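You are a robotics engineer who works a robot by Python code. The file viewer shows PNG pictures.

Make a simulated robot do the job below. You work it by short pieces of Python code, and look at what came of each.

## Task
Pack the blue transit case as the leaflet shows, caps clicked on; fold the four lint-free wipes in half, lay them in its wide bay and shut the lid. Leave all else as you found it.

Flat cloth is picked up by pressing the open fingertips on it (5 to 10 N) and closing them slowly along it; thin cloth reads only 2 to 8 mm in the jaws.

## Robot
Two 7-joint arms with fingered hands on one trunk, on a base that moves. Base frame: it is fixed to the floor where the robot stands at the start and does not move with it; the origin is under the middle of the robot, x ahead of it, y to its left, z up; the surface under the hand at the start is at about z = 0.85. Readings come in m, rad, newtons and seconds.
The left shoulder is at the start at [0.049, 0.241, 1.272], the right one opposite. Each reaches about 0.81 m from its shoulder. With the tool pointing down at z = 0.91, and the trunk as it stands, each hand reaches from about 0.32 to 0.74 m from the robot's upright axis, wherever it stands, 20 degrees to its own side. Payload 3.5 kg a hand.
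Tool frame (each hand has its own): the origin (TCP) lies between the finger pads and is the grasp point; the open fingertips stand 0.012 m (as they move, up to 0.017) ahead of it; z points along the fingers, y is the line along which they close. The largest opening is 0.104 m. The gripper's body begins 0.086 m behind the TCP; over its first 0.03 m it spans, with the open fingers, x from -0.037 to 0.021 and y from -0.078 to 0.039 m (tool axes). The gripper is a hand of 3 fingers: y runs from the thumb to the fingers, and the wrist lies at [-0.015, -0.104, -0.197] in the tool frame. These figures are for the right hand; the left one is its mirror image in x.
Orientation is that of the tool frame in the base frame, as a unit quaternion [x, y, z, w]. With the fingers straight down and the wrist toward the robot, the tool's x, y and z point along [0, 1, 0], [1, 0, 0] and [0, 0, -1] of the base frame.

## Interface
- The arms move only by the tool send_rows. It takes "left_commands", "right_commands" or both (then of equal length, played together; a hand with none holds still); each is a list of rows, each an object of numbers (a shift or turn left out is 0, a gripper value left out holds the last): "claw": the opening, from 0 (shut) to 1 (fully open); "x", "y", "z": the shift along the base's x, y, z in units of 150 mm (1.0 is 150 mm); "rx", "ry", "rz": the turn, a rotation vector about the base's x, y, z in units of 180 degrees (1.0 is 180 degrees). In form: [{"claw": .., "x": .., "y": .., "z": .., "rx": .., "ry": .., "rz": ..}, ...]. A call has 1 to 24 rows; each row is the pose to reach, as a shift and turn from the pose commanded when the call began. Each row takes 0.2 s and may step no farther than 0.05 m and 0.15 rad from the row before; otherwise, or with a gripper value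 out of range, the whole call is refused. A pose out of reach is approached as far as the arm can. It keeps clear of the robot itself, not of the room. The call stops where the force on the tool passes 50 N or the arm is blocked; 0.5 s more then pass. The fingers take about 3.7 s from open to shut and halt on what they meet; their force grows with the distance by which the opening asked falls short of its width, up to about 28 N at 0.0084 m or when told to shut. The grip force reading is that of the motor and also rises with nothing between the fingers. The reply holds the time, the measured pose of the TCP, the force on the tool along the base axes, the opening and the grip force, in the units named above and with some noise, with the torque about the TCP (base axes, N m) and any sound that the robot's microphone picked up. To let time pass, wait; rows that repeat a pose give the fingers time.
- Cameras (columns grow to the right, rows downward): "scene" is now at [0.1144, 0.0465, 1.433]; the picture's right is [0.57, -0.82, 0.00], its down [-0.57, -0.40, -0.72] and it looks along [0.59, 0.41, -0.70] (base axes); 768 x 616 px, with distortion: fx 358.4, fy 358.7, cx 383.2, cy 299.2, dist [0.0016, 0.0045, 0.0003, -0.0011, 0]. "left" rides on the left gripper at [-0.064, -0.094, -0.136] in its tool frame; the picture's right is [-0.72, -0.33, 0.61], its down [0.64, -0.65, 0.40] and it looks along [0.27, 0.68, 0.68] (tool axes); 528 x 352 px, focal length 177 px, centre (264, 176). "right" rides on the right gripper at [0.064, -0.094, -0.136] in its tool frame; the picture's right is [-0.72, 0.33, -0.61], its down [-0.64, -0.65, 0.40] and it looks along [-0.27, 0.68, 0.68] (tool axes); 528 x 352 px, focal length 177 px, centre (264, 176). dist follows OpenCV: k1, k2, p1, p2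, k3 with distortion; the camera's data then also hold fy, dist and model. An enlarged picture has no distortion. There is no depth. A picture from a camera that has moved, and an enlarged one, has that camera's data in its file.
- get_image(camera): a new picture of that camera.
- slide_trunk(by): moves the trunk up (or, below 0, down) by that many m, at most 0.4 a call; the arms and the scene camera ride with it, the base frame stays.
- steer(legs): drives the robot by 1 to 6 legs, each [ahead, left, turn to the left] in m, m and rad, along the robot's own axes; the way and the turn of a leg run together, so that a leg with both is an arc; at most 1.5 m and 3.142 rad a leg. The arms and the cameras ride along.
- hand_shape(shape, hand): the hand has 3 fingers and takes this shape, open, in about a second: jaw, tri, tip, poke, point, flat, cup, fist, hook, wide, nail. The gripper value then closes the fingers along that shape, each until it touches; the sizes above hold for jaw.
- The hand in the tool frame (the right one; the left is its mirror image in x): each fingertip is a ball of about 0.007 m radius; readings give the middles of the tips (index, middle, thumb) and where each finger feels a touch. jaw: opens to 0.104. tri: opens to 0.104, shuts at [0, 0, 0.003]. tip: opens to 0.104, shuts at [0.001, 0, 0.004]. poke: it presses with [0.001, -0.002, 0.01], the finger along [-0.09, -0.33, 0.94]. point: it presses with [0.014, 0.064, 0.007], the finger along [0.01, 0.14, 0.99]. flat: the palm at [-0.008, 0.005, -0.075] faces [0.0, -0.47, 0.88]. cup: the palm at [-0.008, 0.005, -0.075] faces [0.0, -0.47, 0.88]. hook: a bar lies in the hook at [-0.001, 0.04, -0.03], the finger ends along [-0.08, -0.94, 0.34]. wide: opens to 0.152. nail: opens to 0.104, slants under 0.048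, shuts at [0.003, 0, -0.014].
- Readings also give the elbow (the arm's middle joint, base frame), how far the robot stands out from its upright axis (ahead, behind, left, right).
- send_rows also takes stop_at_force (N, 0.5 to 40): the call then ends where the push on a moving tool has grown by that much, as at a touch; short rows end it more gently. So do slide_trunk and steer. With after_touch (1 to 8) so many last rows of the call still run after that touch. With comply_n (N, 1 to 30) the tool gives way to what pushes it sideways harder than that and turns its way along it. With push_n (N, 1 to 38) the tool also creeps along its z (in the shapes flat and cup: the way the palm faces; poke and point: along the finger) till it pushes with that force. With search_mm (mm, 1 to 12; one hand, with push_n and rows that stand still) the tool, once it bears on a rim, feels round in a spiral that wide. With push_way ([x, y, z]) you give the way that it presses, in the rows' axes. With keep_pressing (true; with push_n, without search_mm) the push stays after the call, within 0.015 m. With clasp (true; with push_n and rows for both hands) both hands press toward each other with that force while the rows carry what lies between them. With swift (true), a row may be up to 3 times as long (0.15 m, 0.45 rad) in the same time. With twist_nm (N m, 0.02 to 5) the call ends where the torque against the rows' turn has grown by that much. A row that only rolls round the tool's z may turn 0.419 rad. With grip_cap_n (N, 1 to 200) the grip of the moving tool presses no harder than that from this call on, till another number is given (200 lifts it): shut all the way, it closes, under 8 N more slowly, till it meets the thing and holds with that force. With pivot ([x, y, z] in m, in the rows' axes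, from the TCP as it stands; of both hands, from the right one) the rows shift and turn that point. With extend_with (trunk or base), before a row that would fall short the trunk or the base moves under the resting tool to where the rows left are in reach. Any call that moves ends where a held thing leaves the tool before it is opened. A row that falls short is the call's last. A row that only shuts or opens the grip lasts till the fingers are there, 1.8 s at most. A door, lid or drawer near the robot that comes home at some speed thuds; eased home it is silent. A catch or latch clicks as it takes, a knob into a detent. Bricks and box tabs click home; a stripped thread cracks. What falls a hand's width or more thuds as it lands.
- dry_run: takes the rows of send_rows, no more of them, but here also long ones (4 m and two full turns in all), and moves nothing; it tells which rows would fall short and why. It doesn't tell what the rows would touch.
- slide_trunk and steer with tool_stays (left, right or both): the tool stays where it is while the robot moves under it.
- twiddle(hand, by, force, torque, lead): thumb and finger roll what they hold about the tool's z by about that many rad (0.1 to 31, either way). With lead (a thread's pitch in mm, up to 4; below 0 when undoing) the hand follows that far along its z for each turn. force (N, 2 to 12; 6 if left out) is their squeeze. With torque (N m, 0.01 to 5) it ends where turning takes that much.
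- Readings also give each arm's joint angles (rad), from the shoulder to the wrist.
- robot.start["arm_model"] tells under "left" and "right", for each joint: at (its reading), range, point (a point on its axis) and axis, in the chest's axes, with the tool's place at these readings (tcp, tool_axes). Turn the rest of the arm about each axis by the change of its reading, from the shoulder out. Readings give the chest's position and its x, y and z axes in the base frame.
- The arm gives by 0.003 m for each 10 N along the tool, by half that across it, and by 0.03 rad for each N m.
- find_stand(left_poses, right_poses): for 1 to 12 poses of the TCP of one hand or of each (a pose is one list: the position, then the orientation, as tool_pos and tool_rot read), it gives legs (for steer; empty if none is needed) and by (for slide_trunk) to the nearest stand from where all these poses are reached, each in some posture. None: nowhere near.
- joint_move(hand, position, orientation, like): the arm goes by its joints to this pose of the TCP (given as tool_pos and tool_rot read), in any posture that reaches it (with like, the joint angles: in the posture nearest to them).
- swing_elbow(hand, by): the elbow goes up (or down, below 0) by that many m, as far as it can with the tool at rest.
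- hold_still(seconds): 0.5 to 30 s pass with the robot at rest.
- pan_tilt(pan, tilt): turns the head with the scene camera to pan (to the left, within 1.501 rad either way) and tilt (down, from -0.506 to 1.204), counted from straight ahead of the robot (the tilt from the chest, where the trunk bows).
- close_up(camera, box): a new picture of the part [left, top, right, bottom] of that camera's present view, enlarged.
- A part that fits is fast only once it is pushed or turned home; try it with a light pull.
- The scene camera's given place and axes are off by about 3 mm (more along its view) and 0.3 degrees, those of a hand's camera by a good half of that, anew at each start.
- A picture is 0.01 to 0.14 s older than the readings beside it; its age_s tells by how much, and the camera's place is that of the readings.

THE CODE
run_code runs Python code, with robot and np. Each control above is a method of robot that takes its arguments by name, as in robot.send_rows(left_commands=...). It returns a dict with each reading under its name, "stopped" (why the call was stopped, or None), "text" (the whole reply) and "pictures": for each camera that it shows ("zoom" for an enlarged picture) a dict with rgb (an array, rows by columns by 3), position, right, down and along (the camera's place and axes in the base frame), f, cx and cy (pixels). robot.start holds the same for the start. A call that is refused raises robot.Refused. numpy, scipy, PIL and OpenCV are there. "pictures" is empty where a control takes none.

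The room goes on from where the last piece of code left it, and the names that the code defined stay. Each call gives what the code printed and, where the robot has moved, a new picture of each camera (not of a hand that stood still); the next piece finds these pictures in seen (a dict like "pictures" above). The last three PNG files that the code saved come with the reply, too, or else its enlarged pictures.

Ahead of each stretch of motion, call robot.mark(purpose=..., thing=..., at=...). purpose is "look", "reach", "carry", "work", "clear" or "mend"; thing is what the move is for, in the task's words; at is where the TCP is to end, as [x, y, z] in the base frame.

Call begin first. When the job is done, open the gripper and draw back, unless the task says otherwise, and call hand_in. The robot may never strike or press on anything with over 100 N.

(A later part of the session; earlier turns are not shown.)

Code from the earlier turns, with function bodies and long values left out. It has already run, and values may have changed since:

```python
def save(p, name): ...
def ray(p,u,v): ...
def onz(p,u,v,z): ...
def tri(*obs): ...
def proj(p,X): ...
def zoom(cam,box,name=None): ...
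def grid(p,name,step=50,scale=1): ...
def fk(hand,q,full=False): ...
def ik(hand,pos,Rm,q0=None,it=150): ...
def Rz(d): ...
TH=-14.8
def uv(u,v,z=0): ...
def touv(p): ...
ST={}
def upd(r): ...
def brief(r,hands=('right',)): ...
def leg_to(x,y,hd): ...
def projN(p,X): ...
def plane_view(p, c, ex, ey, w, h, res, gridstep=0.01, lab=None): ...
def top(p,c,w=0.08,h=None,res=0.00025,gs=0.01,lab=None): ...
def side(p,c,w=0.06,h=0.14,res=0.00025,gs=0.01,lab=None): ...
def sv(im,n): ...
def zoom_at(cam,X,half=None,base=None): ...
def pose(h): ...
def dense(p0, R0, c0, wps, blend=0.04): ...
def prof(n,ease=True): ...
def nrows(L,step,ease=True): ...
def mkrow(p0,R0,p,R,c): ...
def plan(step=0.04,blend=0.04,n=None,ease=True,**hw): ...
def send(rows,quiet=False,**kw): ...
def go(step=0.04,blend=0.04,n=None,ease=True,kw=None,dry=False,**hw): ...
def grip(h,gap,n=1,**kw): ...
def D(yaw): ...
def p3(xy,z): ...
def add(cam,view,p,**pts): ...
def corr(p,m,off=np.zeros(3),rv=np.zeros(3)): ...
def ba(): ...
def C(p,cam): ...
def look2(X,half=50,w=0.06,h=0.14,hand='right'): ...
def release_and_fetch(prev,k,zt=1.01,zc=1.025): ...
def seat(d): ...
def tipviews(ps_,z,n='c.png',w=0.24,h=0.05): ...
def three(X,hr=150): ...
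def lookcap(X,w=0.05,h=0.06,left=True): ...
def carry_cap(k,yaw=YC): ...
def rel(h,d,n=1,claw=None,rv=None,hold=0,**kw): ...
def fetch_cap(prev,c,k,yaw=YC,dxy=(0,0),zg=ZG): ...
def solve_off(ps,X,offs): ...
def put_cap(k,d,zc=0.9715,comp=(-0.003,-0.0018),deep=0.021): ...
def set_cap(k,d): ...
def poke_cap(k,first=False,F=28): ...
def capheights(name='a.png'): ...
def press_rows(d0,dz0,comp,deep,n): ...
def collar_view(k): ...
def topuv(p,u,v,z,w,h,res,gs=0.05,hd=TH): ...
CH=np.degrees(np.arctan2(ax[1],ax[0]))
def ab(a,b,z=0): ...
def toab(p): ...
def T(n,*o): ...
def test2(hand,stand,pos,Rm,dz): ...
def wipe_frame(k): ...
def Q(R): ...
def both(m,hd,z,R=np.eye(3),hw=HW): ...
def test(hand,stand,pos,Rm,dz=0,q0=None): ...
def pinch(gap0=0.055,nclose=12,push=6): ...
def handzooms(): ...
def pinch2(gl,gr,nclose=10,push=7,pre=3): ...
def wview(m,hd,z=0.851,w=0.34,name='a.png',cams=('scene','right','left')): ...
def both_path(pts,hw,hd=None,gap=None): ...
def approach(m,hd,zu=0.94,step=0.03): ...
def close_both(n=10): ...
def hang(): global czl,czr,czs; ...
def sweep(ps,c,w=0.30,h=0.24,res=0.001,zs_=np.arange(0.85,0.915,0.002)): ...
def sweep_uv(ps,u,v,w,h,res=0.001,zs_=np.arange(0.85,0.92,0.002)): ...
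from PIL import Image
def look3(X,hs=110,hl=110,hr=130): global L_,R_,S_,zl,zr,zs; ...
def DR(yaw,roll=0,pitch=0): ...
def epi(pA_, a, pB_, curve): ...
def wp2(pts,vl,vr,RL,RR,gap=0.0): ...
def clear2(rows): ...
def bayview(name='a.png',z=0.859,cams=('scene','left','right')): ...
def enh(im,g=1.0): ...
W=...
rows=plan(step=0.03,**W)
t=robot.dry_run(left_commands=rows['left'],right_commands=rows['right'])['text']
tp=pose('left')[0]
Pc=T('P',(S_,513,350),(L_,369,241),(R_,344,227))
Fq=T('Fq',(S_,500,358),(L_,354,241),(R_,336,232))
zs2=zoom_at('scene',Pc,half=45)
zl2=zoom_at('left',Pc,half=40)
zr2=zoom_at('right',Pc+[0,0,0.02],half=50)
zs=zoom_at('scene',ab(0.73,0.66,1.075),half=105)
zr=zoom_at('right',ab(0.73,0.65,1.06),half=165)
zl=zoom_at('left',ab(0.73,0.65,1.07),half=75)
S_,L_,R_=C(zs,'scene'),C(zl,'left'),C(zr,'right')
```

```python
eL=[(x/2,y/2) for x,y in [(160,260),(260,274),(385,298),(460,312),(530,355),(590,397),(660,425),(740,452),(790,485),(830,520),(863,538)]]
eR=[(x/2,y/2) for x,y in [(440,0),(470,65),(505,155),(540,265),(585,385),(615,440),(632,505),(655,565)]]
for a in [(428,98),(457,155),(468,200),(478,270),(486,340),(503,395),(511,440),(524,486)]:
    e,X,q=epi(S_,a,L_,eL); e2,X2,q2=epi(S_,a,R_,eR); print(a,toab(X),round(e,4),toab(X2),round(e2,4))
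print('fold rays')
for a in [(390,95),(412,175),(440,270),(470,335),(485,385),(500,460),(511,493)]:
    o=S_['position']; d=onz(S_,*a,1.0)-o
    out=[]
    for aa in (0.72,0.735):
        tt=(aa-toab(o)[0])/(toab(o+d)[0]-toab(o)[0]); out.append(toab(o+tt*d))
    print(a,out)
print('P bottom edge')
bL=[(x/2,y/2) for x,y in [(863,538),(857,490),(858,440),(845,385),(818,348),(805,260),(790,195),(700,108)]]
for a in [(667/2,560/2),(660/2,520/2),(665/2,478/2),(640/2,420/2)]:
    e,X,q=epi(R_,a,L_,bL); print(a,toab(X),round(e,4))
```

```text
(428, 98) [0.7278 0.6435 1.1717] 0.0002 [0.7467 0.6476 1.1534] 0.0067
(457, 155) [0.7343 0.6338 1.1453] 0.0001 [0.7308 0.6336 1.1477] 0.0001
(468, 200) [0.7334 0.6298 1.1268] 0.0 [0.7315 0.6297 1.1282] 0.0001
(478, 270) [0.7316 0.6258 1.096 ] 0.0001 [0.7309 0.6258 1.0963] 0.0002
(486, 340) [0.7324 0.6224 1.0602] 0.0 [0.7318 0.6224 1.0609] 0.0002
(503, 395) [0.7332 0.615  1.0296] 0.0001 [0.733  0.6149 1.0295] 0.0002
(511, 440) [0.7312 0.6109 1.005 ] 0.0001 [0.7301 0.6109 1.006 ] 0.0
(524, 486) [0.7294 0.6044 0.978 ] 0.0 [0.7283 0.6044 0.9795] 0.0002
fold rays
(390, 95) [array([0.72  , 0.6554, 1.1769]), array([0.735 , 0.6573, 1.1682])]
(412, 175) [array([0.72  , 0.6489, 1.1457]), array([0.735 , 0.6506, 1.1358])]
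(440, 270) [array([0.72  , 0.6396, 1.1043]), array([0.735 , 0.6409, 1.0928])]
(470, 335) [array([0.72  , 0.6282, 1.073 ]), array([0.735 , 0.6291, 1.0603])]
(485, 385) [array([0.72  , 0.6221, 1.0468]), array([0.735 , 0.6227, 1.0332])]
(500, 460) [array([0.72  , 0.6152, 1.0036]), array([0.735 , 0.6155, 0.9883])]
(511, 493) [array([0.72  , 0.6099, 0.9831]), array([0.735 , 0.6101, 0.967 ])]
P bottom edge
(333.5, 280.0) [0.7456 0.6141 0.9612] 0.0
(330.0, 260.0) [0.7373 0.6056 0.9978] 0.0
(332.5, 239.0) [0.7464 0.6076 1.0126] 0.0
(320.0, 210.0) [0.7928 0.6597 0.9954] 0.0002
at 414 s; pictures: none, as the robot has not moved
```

```python
RH=DR(CH-TH,55)
W=dict(right=[(ab(0.742,0.60,1.095),RH,0.05),(ab(0.746,0.628,1.097),RH,0.05),(ab(0.778,0.636,1.097),RH,0.05),(ab(0.797,0.645,1.092),RH,0.05)])
rows=plan(step=0.018,blend=0.008,**W); c=clear2(rows); print(c)
t=robot.dry_run(right_commands=rows['right'])['text']; print(len(rows['right']),t)
if t.startswith('every') and min(c)>0.07:
    robot.mark(purpose='reach',thing='second corner of the blue wipe',at=list(map(float,ab(0.797,0.645,1.092))))
    r=send(rows)
    look3(ab(0.74,0.65,1.05),hs=100,hl=85,hr=130)
```

```text
[0.225, 0.212, 0.198, 0.181, 0.165, 0.148, 0.131, 0.118, 0.109, 0.109, 0.113, 0.108, 0.107]
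13 every row is in reach
right fingertips at the last pose, as now bent (base frame): [[0.992, 0.358, 1.095], [0.989, 0.348, 1.08], [0.93, 0.373, 1.089]]
t=417.4 stop=None | right pos [0.96   0.3611 1.0913] F [0.2 0.9 1.4] T [-0.23  0.19  0.  ] gap 0.0482 gf 0.0
at 418 s; pictures: scene, right, a.png, b.png, c.png
```

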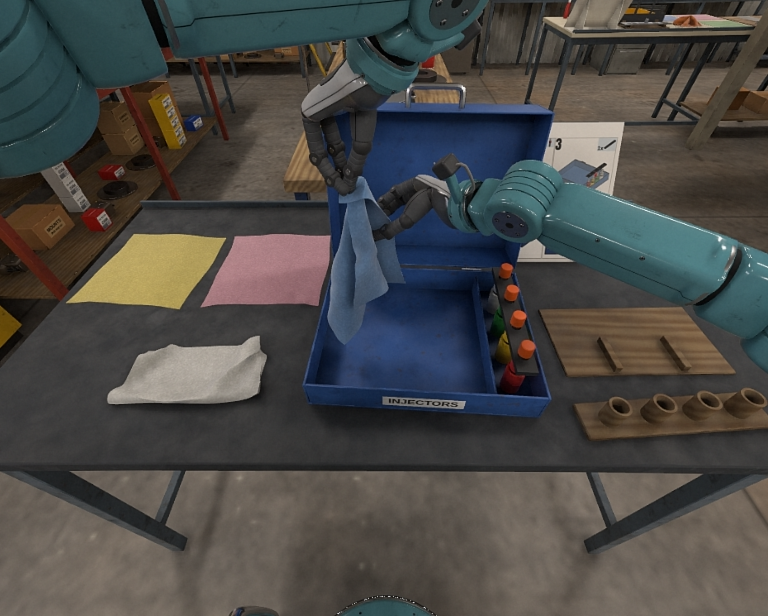

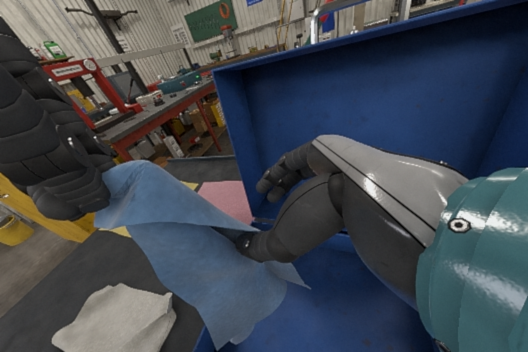

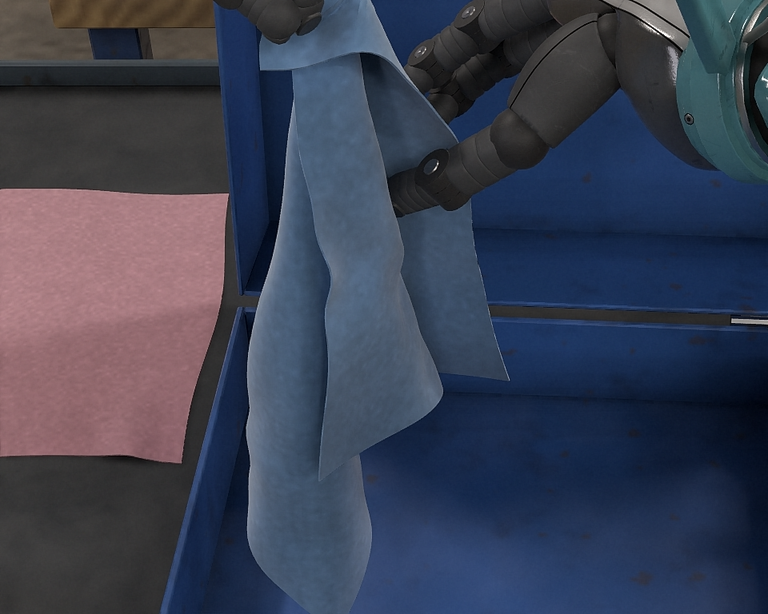

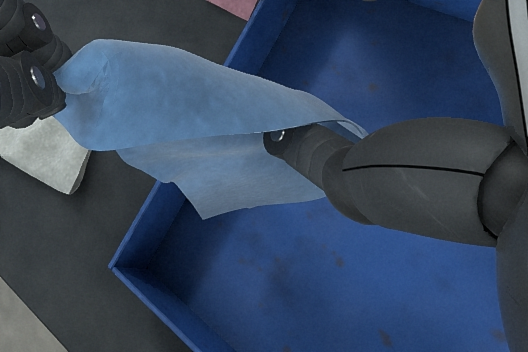

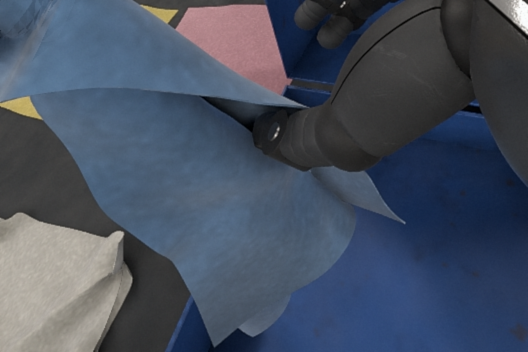

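```python
Pc=T('P',(S_,509,380),(R_,405,222)); tp=pose('left')[0]; print(np.linalg.norm(Pc-tp))
for a in [(442,373),(475,377)]:
    e,X,q=epi(S_,a,R_,[(405,222),(380,213),(355,205),(330,195)]); print(a,toab(X),round(e,4))
for a in [(490,310),(475,245),(470,205),(450,128)]:
    e,X,q=epi(S_,a,R_,[(405,222),(385,200),(364,172),(340,140),(308,107),(250,102)]); print(a,toab(X),round(e,4))
```

```text
P [0.9292 0.3249 0.9789] ab [0.7794 0.6012 0.9789] uv [0.8154 0.5515 0.9789] [0.0013, 0.0013]
0.2304948350499748
(442, 373) [0.7802 0.6327 0.9811] 0.0
(475, 377) [0.78   0.6178 0.9797] 0.0
(490, 310) [0.7785 0.612  1.0207] 0.0
(475, 245) [0.777  0.619  1.0563] 0.0
(470, 205) [0.774  0.6213 1.0785] 0.0001
(450, 128) [0.7583 0.6285 1.1237] 0.0001
at 418 s; pictures: none, as the robot has not moved
```

```python
pP=ab(0.79,0.624,1.0)
robot.mark(purpose='reach',thing='second corner of the blue wipe',at=list(map(float,pP)))
r=go(right=[(ab(0.797,0.633,1.035),RH,0.045),(pP,RH,0.035)],step=0.018)
look3(ab(0.76,0.63,1.0),hs=70,hl=60,hr=90)
```

```text
t=420.4 stop=None | right pos [0.9459 0.3431 1.0003] F [0.5 1.7 2.1] T [-0.33  0.26 -0.07] gap 0.0360 gf 0.1
at 421 s; pictures: scene, right, a.png, b.png, c.png
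```

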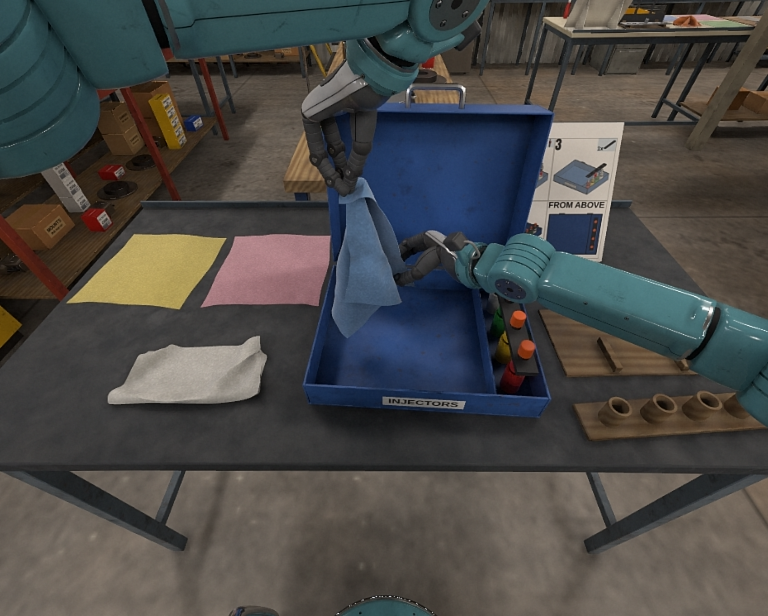

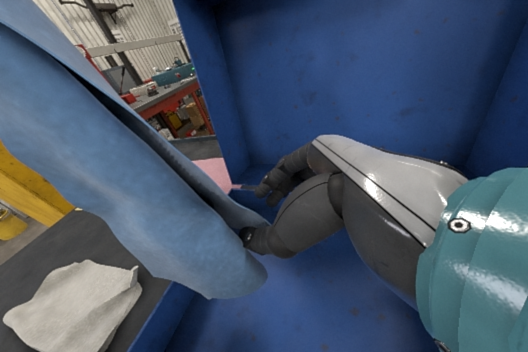

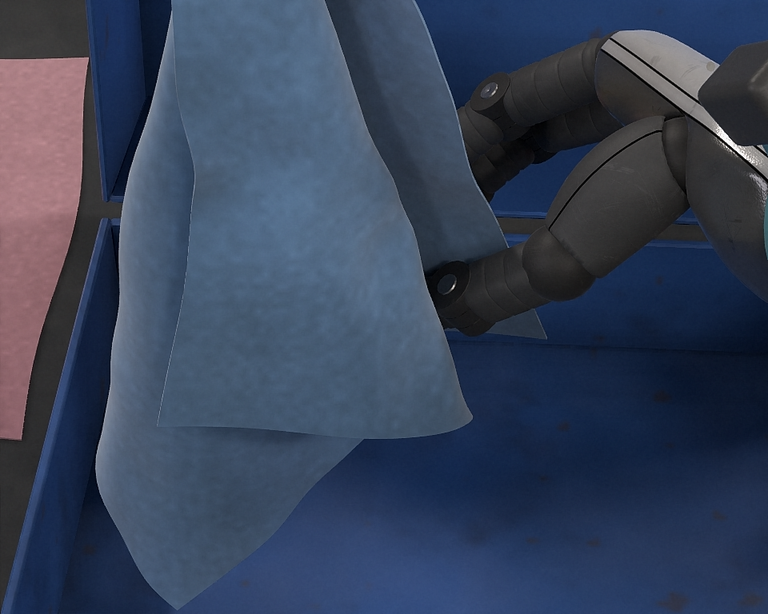

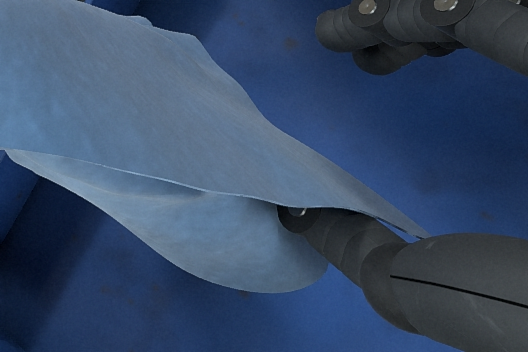

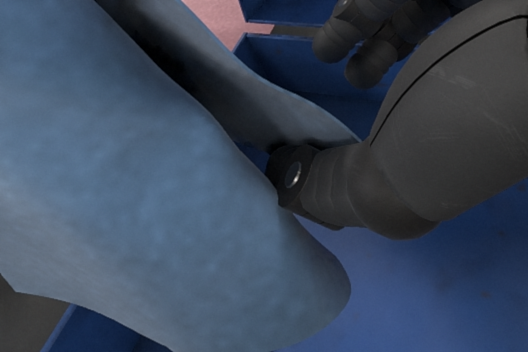

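```python
robot.mark(purpose='work',thing='blue wipe, pinch its second corner',at=list(map(float,ab(0.78,0.62,1.005))))
r=go(right=[(ab(0.782,0.621,1.006),RH,0.03)],n=1,step=0.03)
grip('right',0.0); print(ST['right_fingertips'])
look3(ab(0.76,0.63,1.0),hs=70,hl=60,hr=90)
```

```text
t=422.1 stop=None | right pos [0.9389 0.3423 1.0063] F [0.8 1.3 1.4] T [-0.24  0.22  0.  ] gap 0.0320 gf 4.0
t=424.2 stop=None | right pos [0.938  0.3425 1.0064] F [0.8 1.1 1.4] T [-0.22  0.21 -0.01] gap 0.0000 gf 28.4
[[0.0067, 0.0041, 0.0046], [-0.0104, 0.0025, 0.0046], [0.0002, -0.007, 0.0043]]
at 425 s; pictures: scene, right, a.png, b.png, c.png
```

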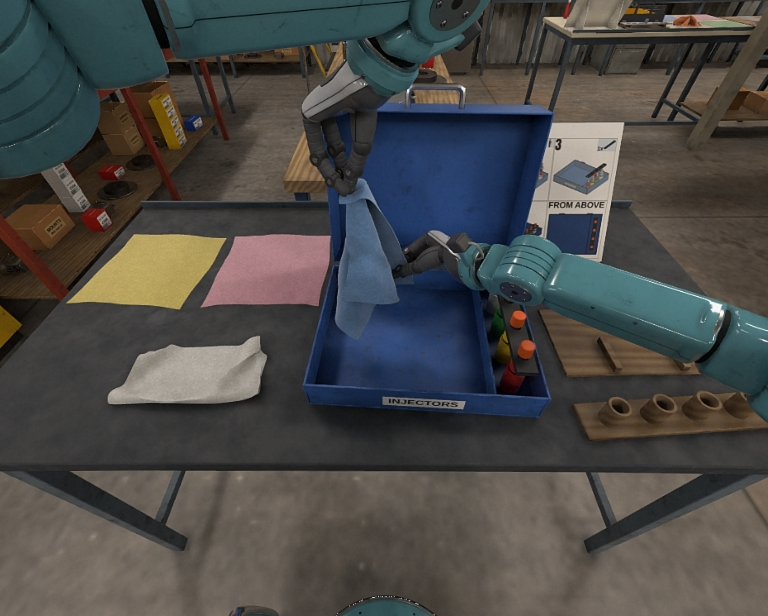

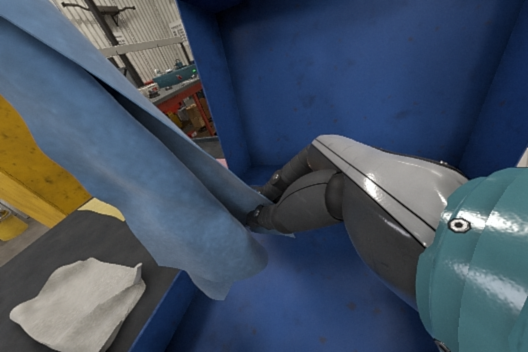

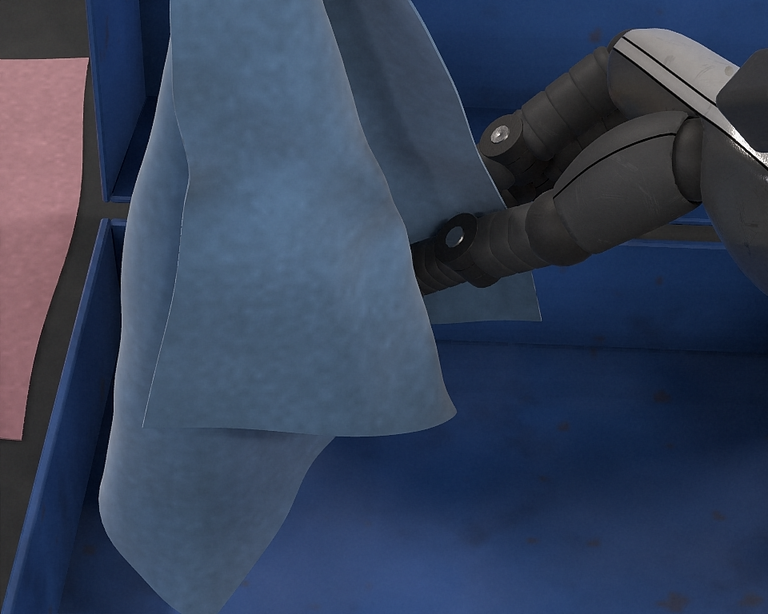

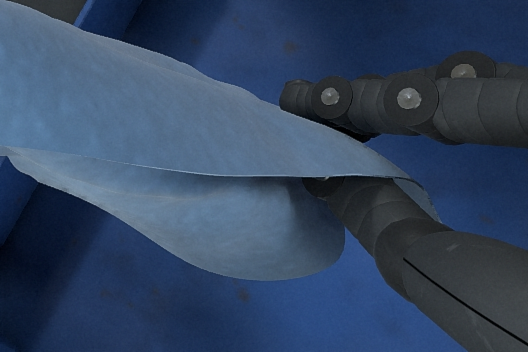

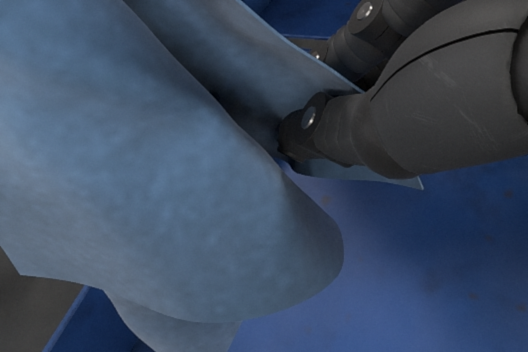

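```python
RL_=D(CH-15); RR_=DR(CH-TH+10,6)
W=dict(left=[(ab(0.715,0.69,1.165),D(CH+22),0.0),(ab(0.70,0.693,1.135),RL_,0.0)],right=[(ab(0.745,0.53,1.065),DR(CH-TH+5,32),0.0),(ab(0.70,0.498,1.135),RR_,0.0)])
rows=plan(step=0.03,**W); c=clear2(rows); print(c)
def gaps(rows):
    pl,pr_=pose('left')[0],pose('right')[0]
    return [round(float(np.linalg.norm(pl+0.15*np.array([a['x'],a['y'],a['z']])-pr_-0.15*np.array([b['x'],b['y'],b['z']]))),3) for a,b in zip(rows['left'],rows['right'])]
print(gaps(rows))
t=robot.dry_run(left_commands=rows['left'],right_commands=rows['right'])['text']; print(len(rows['left']),t)
if t.startswith('every') and min(c)>0.07 and max(gaps(rows))<0.204:
    robot.mark(purpose='work',thing='blue wipe, spread it by two corners',at=list(map(float,ab(0.70,0.498,1.135))))
    r=send(rows)
    look3(ab(0.71,0.60,1.0),hs=130,hl=130,hr=130)
```

```text
[0.151, 0.155, 0.16, 0.151, 0.14, 0.132, 0.125, 0.12, 0.115, 0.111, 0.108, 0.107, 0.109, 0.112, 0.118, 0.123, 0.125]
[0.196, 0.191, 0.187, 0.184, 0.184, 0.185, 0.186, 0.187, 0.188, 0.187, 0.186, 0.185, 0.186, 0.188, 0.191, 0.194, 0.195]
17 every row is in reach
left fingertips at the last pose, as now bent (base frame): [[0.881, 0.43, 1.131], [0.886, 0.447, 1.132], [0.88, 0.44, 1.132]]
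right fingertips at the last pose, as now bent (base frame): [[0.826, 0.258, 1.131], [0.823, 0.243, 1.129], [0.815, 0.254, 1.131]]
t=429.8 stop=None | left pos [0.8826 0.4372 1.1353] F [ 0.4 -0.6 -0.2] T [0.06 0.05 0.06] gap 0.0000 gf 28.0 | right pos [0.821  0.2521 1.135 ] F [0.  0.7 0. ] T [-0.05  0.02 -0.05] gap 0.0000 gf 28.5
at 430 s; pictures: scene, right, left, a.png, b.png, c.png
```

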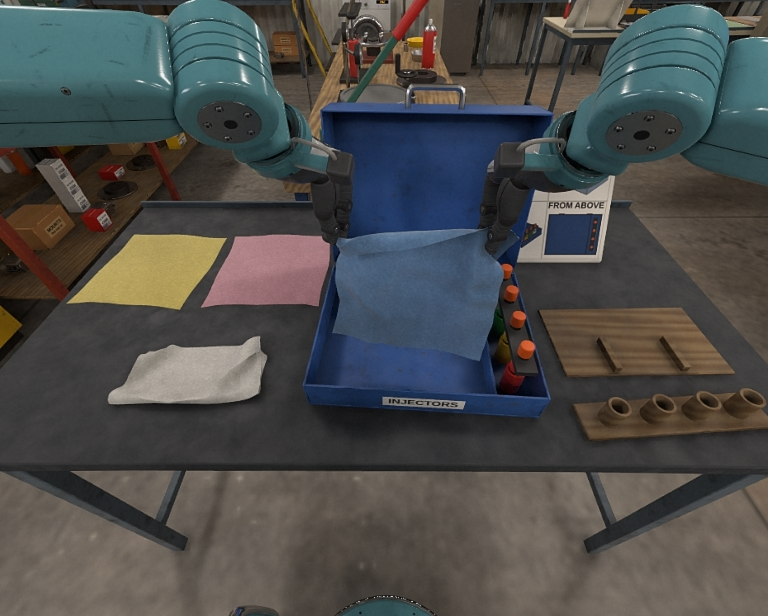

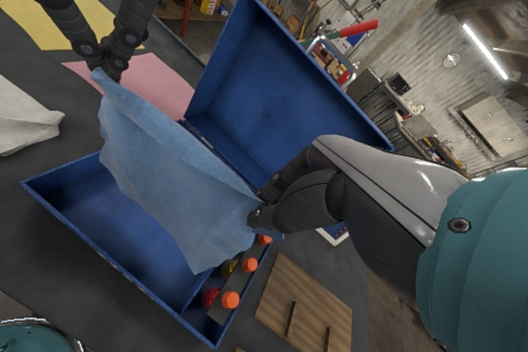

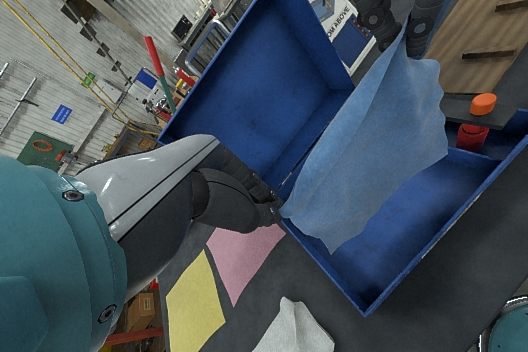

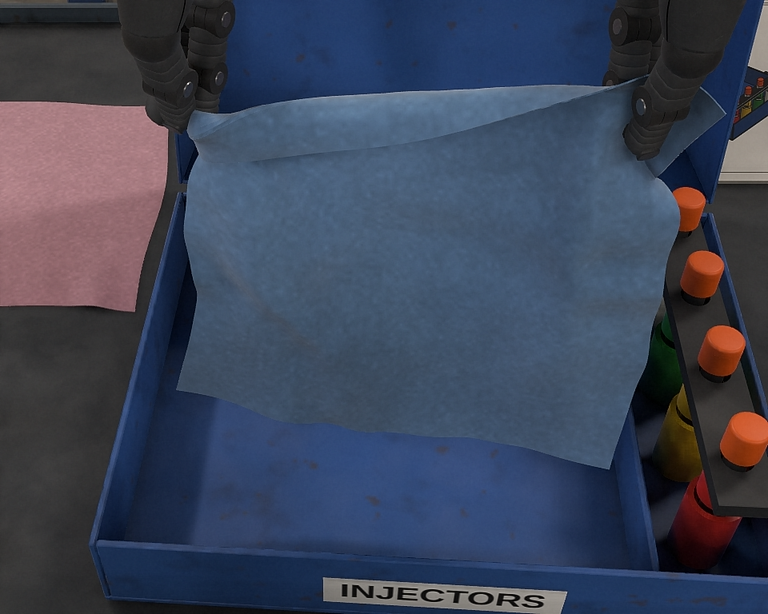

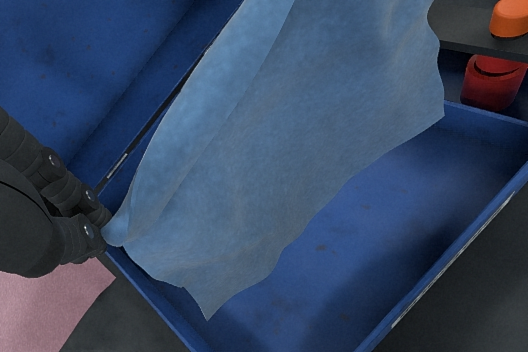

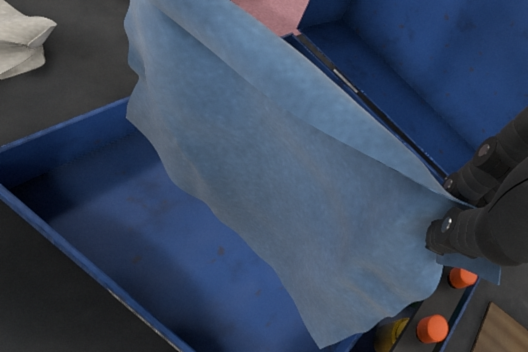

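```python
BL=T('BL',(S_,177,389),(L_,206,321),(R_,126,117))
BR=T('BR',(S_,609,469),(L_,444,116),(R_,321,350))
TR=T('TR',(S_,727,113),(R_,499,286))
print(toab(pose('left')[0]),toab(pose('right')[0]))
for a in [(310,423),(480,440)]:
    e,X,q=epi(S_,a,R_,[(126,117),(173,183),(215,210),(270,272),(321,350)]); print(a,toab(X),round(e,4))
zs2=zoom('scene',[315,215,385,275]); sv(enh(zs2['rgb']),'a.png'); S2=C(zs2,'scene')
zr2=zoom('right',[70,50,150,120]); sv(enh(zr2['rgb']),'c.png'); R2=C(zr2,'right')
zl2=zoom('left',[260,180,340,245]); sv(enh(zl2['rgb']),'b.png'); L2=C(zl2,'left')
```

```text
BL [0.8825 0.4613 0.9466] ab [0.6921 0.716  0.9466] uv [0.7354 0.6715 0.9466] [0.0008, 0.0011, 0.0004]
BR [0.7828 0.2416 0.9259] ab [0.6668 0.476  0.9259] uv [0.6952 0.4335 0.9259] [0.0013, 0.0019, 0.0014]
TR [0.7927 0.2323 1.1553] ab [0.6791 0.4703 1.1553] uv [0.7071 0.4271 1.1553] [0.0002, 0.0002]
[0.6998 0.6931 1.1353] [0.6997 0.498  1.135 ]
(310, 423) [0.6867 0.6405 0.9293] 0.0001
(480, 440) [0.6823 0.5459 0.9277] 0.0006
at 430 s; pictures: a.png, c.png, b.png
```

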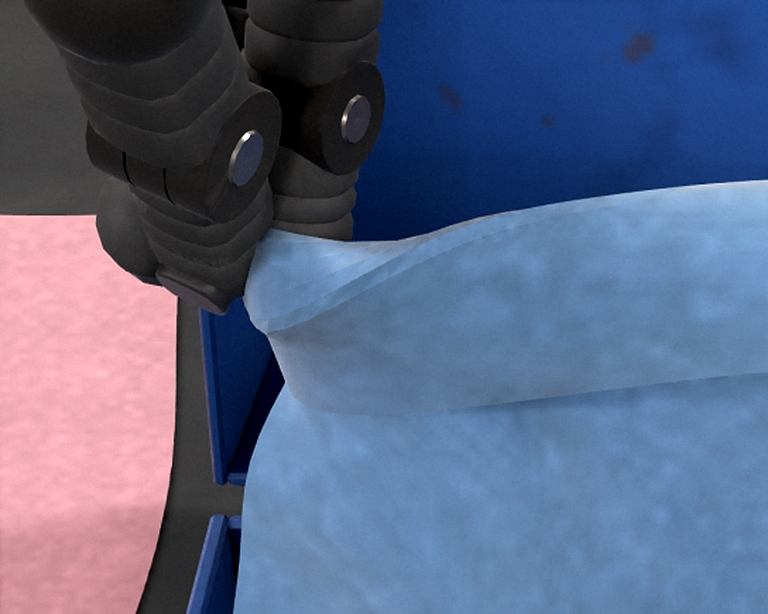

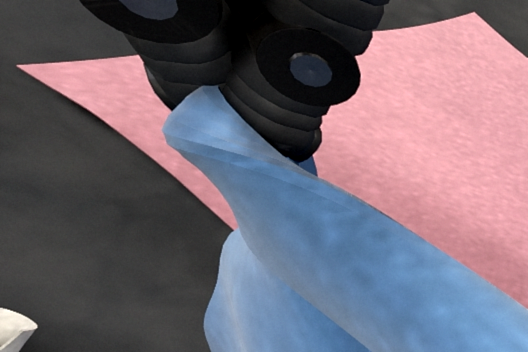

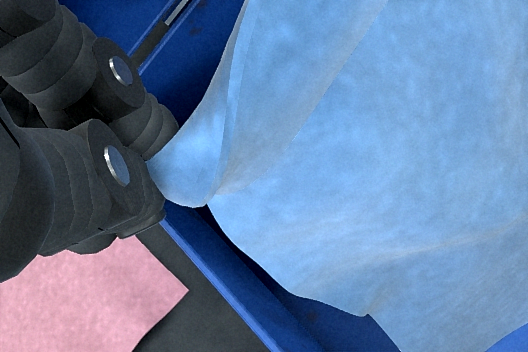

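```python
def wab(pts,bl,br,RL,RR,gap=0.0):
    return dict(left=[(ab(a,bl,z),RL,gap) for a,z in pts],right=[(ab(a,br,z),RR,gap) for a,z in pts])
W=wab([(0.722,1.075),(0.80,1.0),(0.872,0.945)],0.695,0.50,RL_,RR_)
rows=plan(step=0.018,blend=0.03,**W)
t=robot.dry_run(left_commands=rows['left'],right_commands=rows['right'])['text']; print(len(rows['left']),t)
if t.startswith('every'):
    robot.mark(purpose='work',thing='blue wipe, lay its lower half in the wide bay',at=list(map(float,ab(0.872,0.50,0.945))))
    r=send(rows)
    look3(ab(0.80,0.60,0.88),hs=110,hl=130,hr=130); bayview('b.png',z=0.857)
```

```text
16 every row is in reach
left fingertips at the last pose, as now bent (base frame): [[1.045, 0.378, 0.941], [1.05, 0.395, 0.942], [1.045, 0.387, 0.942]]
right fingertips at the last pose, as now bent (base frame): [[0.99, 0.206, 0.942], [0.987, 0.19, 0.939], [0.98, 0.2, 0.941]]
t=433.8 stop=None | left pos [1.0467 0.3844 0.9443] F [-0.2 -0.5  0.2] T [0.05 0.01 0.06] gap 0.0000 gf 27.6 | right pos [0.9856 0.1994 0.9446] F [-0.7  0.7  0.2] T [-0.06 -0.07 -0.05] gap 0.0000 gf 27.9
at 434 s; pictures: scene, right, left, a.png, c.png, b.png
```

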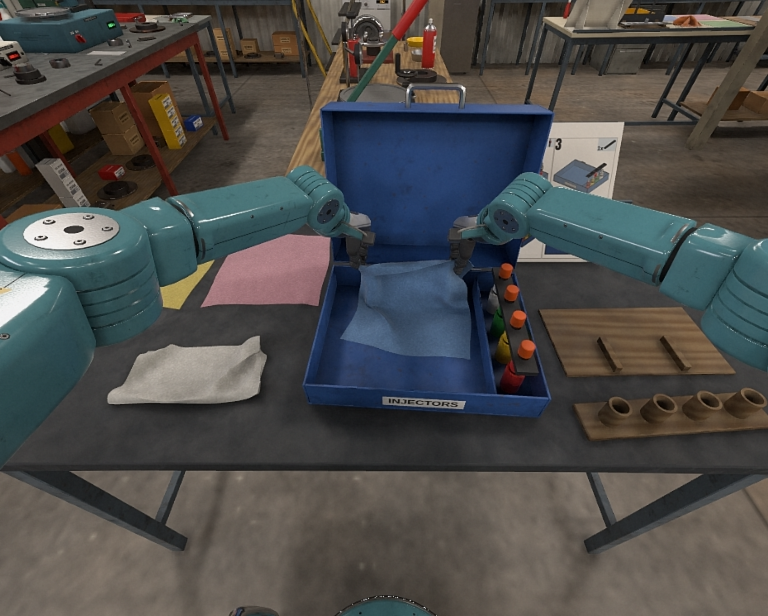

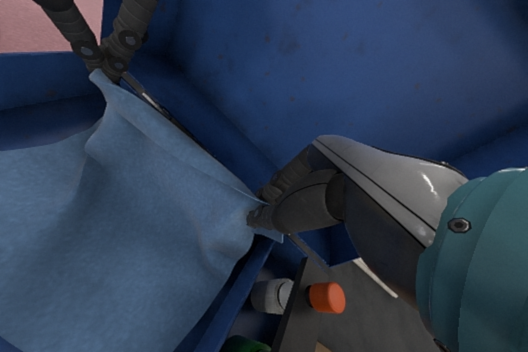

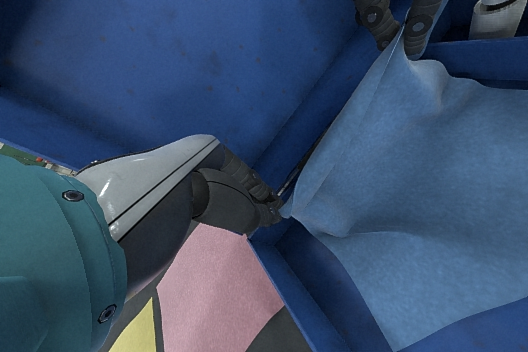

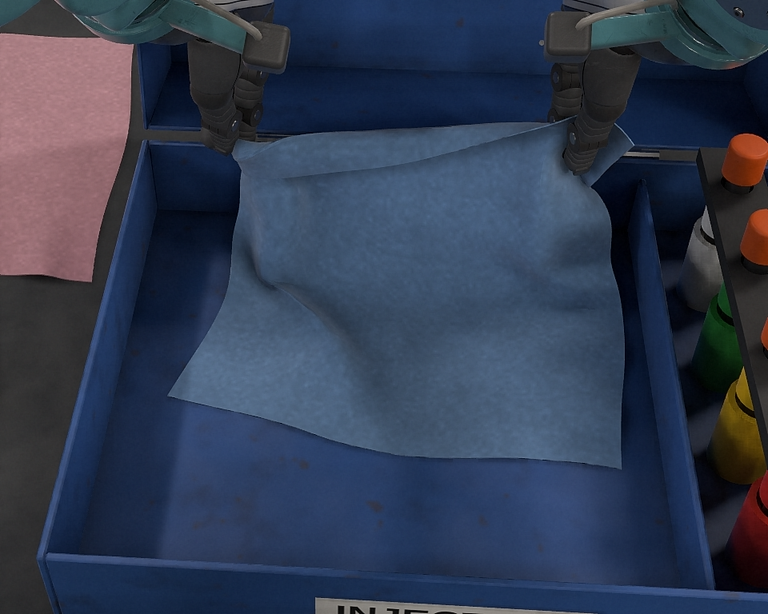

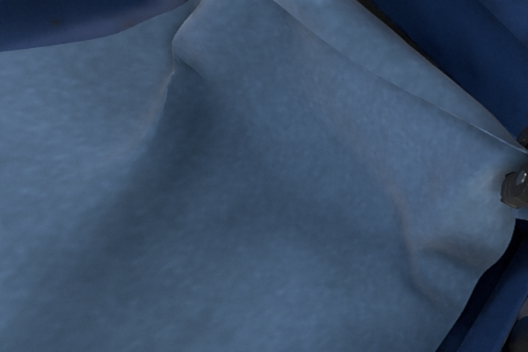

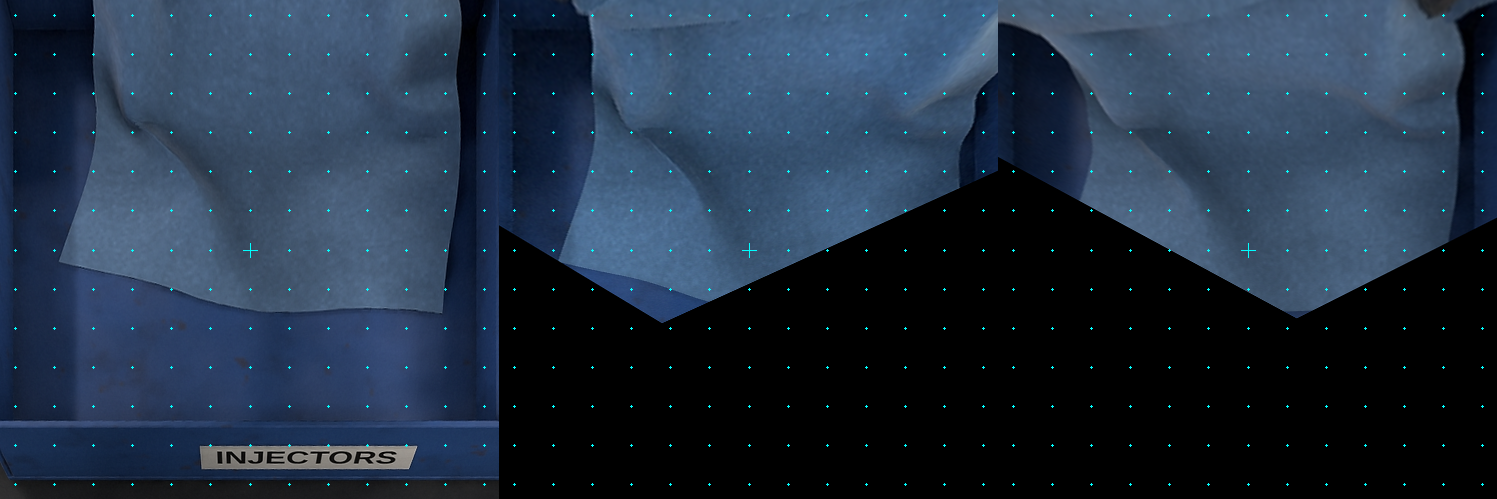

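```python
RL2=DR(CH-TH-20,0,12); RR2=DR(CH-TH+2,4,15)
W=dict(left=[(ab(0.825,0.70,0.94),RL_,0.0),(ab(0.772,0.706,0.90),RL2,0.0)],right=[(ab(0.805,0.505,0.948),RR_,0.0),(ab(0.745,0.512,0.90),RR2,0.0)])
rows=plan(step=0.017,blend=0.03,**W); print(clear2(rows),gaps(rows))
robot.mark(purpose='work',thing='blue wipe, fold it in half',at=list(map(float,ab(0.745,0.512,0.90))))
r=send(rows)
look3(ab(0.78,0.60,0.88),hs=110,hl=130,hr=130); bayview('b.png',z=0.857)
```

```text
[0.126, 0.126, 0.126, 0.126, 0.127, 0.127, 0.126, 0.126, 0.126, 0.125, 0.125, 0.125] [0.195, 0.195, 0.195, 0.196, 0.196, 0.196, 0.196, 0.196, 0.196, 0.196, 0.196, 0.196]
t=436.7 stop=None | left pos [0.9553 0.4269 0.9002] F [ 0.3 -0.3  0.1] T [0.08 0.03 0.04] gap 0.0000 gf 28.1 | right pos [0.8683 0.2515 0.9005] F [-0.5  0.7  0.8] T [-0.04  0.03 -0.06] gap 0.0000 gf 28.3
at 437 s; pictures: scene, right, left, a.png, c.png, b.png
```

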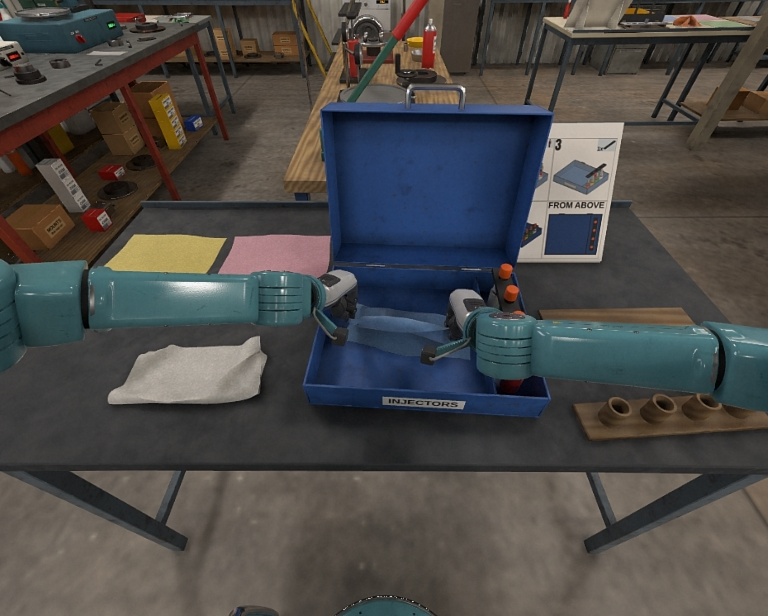

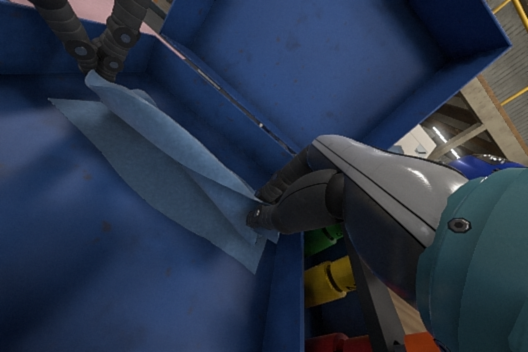

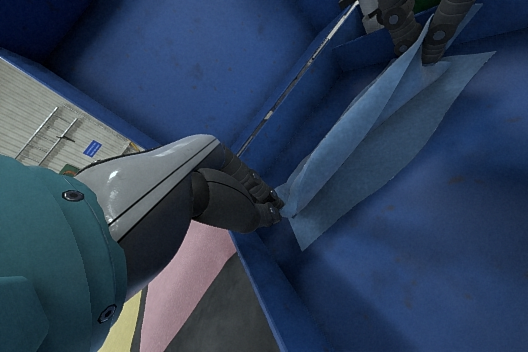

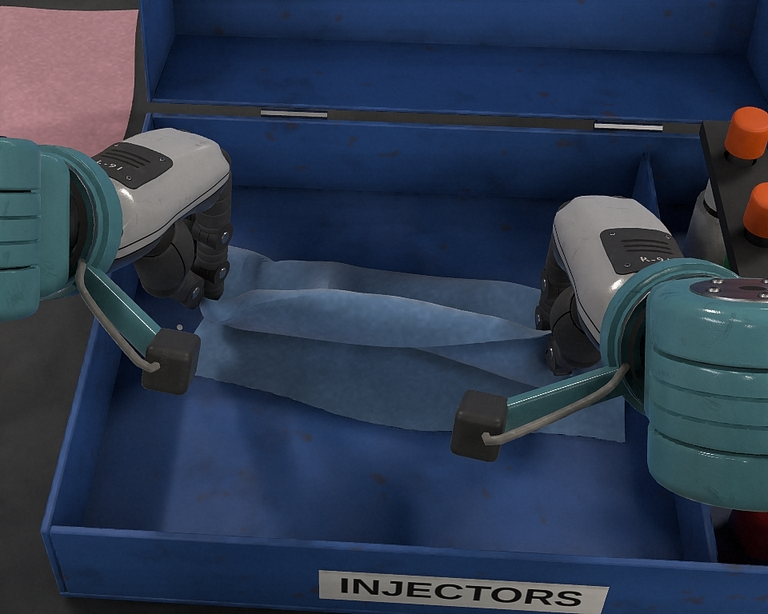

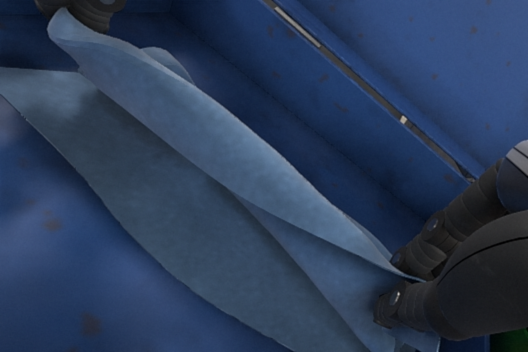

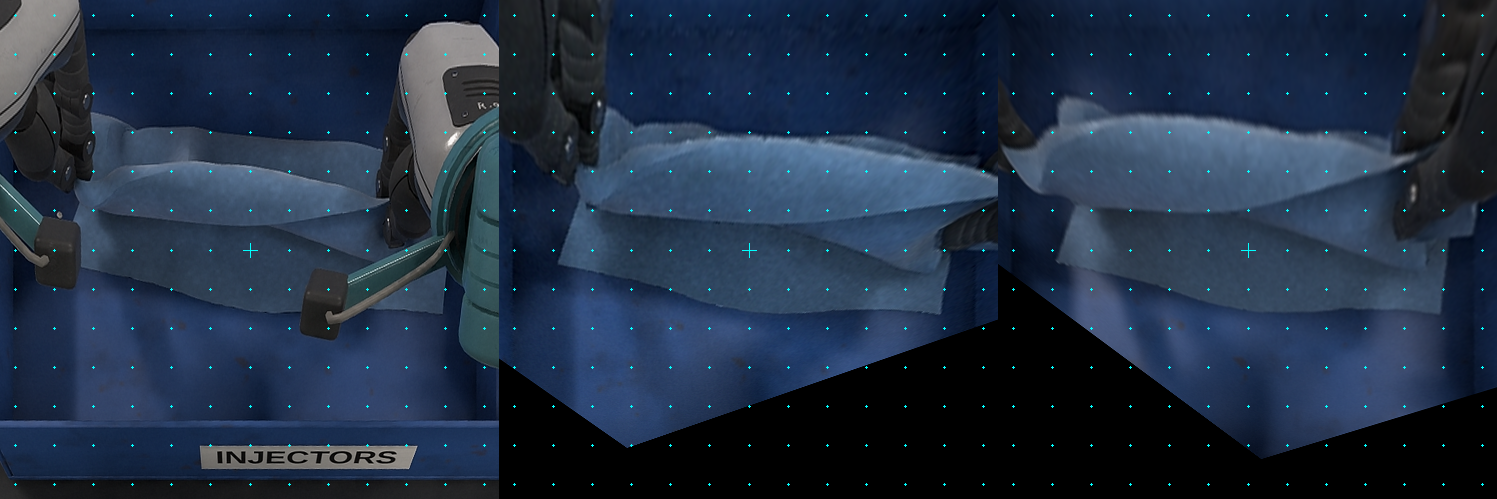

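```python
zs2=zoom('scene',[335,295,395,345]); sv(enh(zs2['rgb']),'a.png'); S2=C(zs2,'scene')
zr2=zoom('right',[45,50,150,125]); sv(enh(zr2['rgb']),'c.png'); R2=C(zr2,'right')
zl2=zoom('left',[255,170,355,255]); sv(enh(zl2['rgb']),'b.png'); L2=C(zl2,'left')
pl_=C(robot.get_image(camera='left')['pictures']['left'],'left'); pr_=C(robot.get_image(camera='right')['pictures']['right'],'right')
T('TR',(pl_,481,3),(pr_,278,243))
```

```text
TR [0.8361 0.2377 0.9083] ab [0.7186 0.4891 0.9083] uv [0.7477 0.4434 0.9083] [0.0003, 0.0003]
at 437 s; pictures: a.png, c.png, b.png
```

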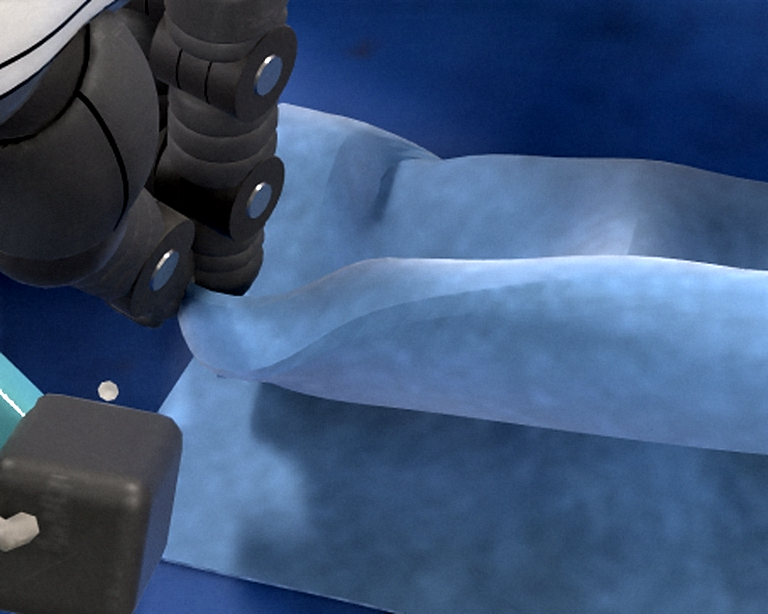

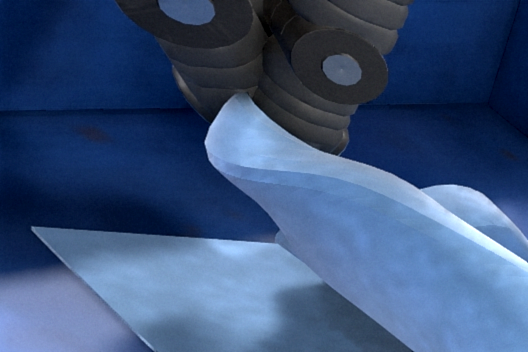

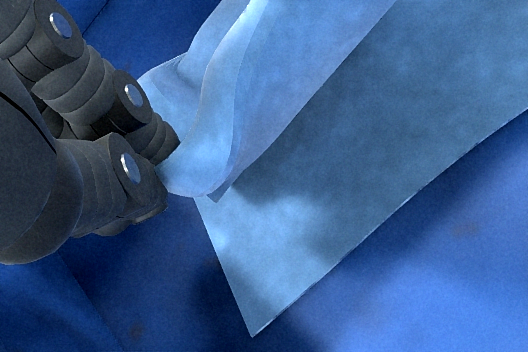

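```python
TL=T('TL',(L2,217,203),(S2,216,376),(R2,276,241))
T('BL',(L2,252,337),(R2,32,227))
print(toab(pose('left')[0]),toab(pose('right')[0]))
```

```text
TL [0.9584 0.4207 0.864 ] ab [0.777  0.7013 0.864 ] uv [0.8192 0.6515 0.864 ] [0.0011, 0.0003, 0.0008]
BL [0.9381 0.4475 0.8561] ab [0.7492 0.7204 0.8561] uv [0.7926 0.6723 0.8561] [0.0009, 0.0009]
[0.772  0.7062 0.9002] [0.7448 0.5124 0.9005]
at 437 s; pictures: none, as the robot has not moved
```

```python
RL2=DR(CH-TH-15,0,10)
W=dict(left=[(ab(0.748,0.711,0.901),RL2,0.0),(ab(0.752,0.711,0.89),RL2,0.0),(ab(0.772,0.711,0.876),RL2,0.0)],right=[(ab(0.735,0.513,0.895),RR2,0.0),(ab(0.738,0.513,0.878),RR2,0.0)])
rows=plan(step=0.010,blend=0.006,**W); print(clear2(rows),gaps(rows))
robot.mark(purpose='work',thing='blue wipe, set its corners together',at=list(map(float,ab(0.738,0.513,0.878))))
r=send(rows)
robot.mark(purpose='clear',thing='folded blue wipe',at=list(map(float,ab(0.73,0.513,0.93))))
send({'left':[dict(claw=0.028/0.104)],'right':[dict(claw=0.03/0.104)]})
look3(ab(0.78,0.60,0.88),hs=110,hl=130,hr=130); bayview('b.png',z=0.859)
```

```text
[0.122, 0.119, 0.117, 0.116, 0.116, 0.117, 0.118, 0.119] [0.196, 0.197, 0.198, 0.199, 0.199, 0.2, 0.2, 0.201]
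t=438.6 stop=None | left pos [0.9563 0.4314 0.8764] F [-0.4 -0.6 -0.2] T [ 0.   -0.04  0.04] gap 0.0000 gf 28.2 | right pos [0.8622 0.2543 0.8774] F [0.4 0.9 1.4] T [-0.03  0.15 -0.05] gap 0.0000 gf 28.1
t=439.7 stop=None | left pos [0.9564 0.4316 0.8765] F [-0.1 -0.3  0.1] T [0.02 0.   0.04] gap 0.0299 gf 0.0 | right pos [0.8622 0.2544 0.8775] F [0.1 0.4 1.2] T [-0.02  0.12 -0.05] gap 0.0313 gf 0.0
at 440 s; pictures: scene, right, left, a.png, c.png, b.png
```

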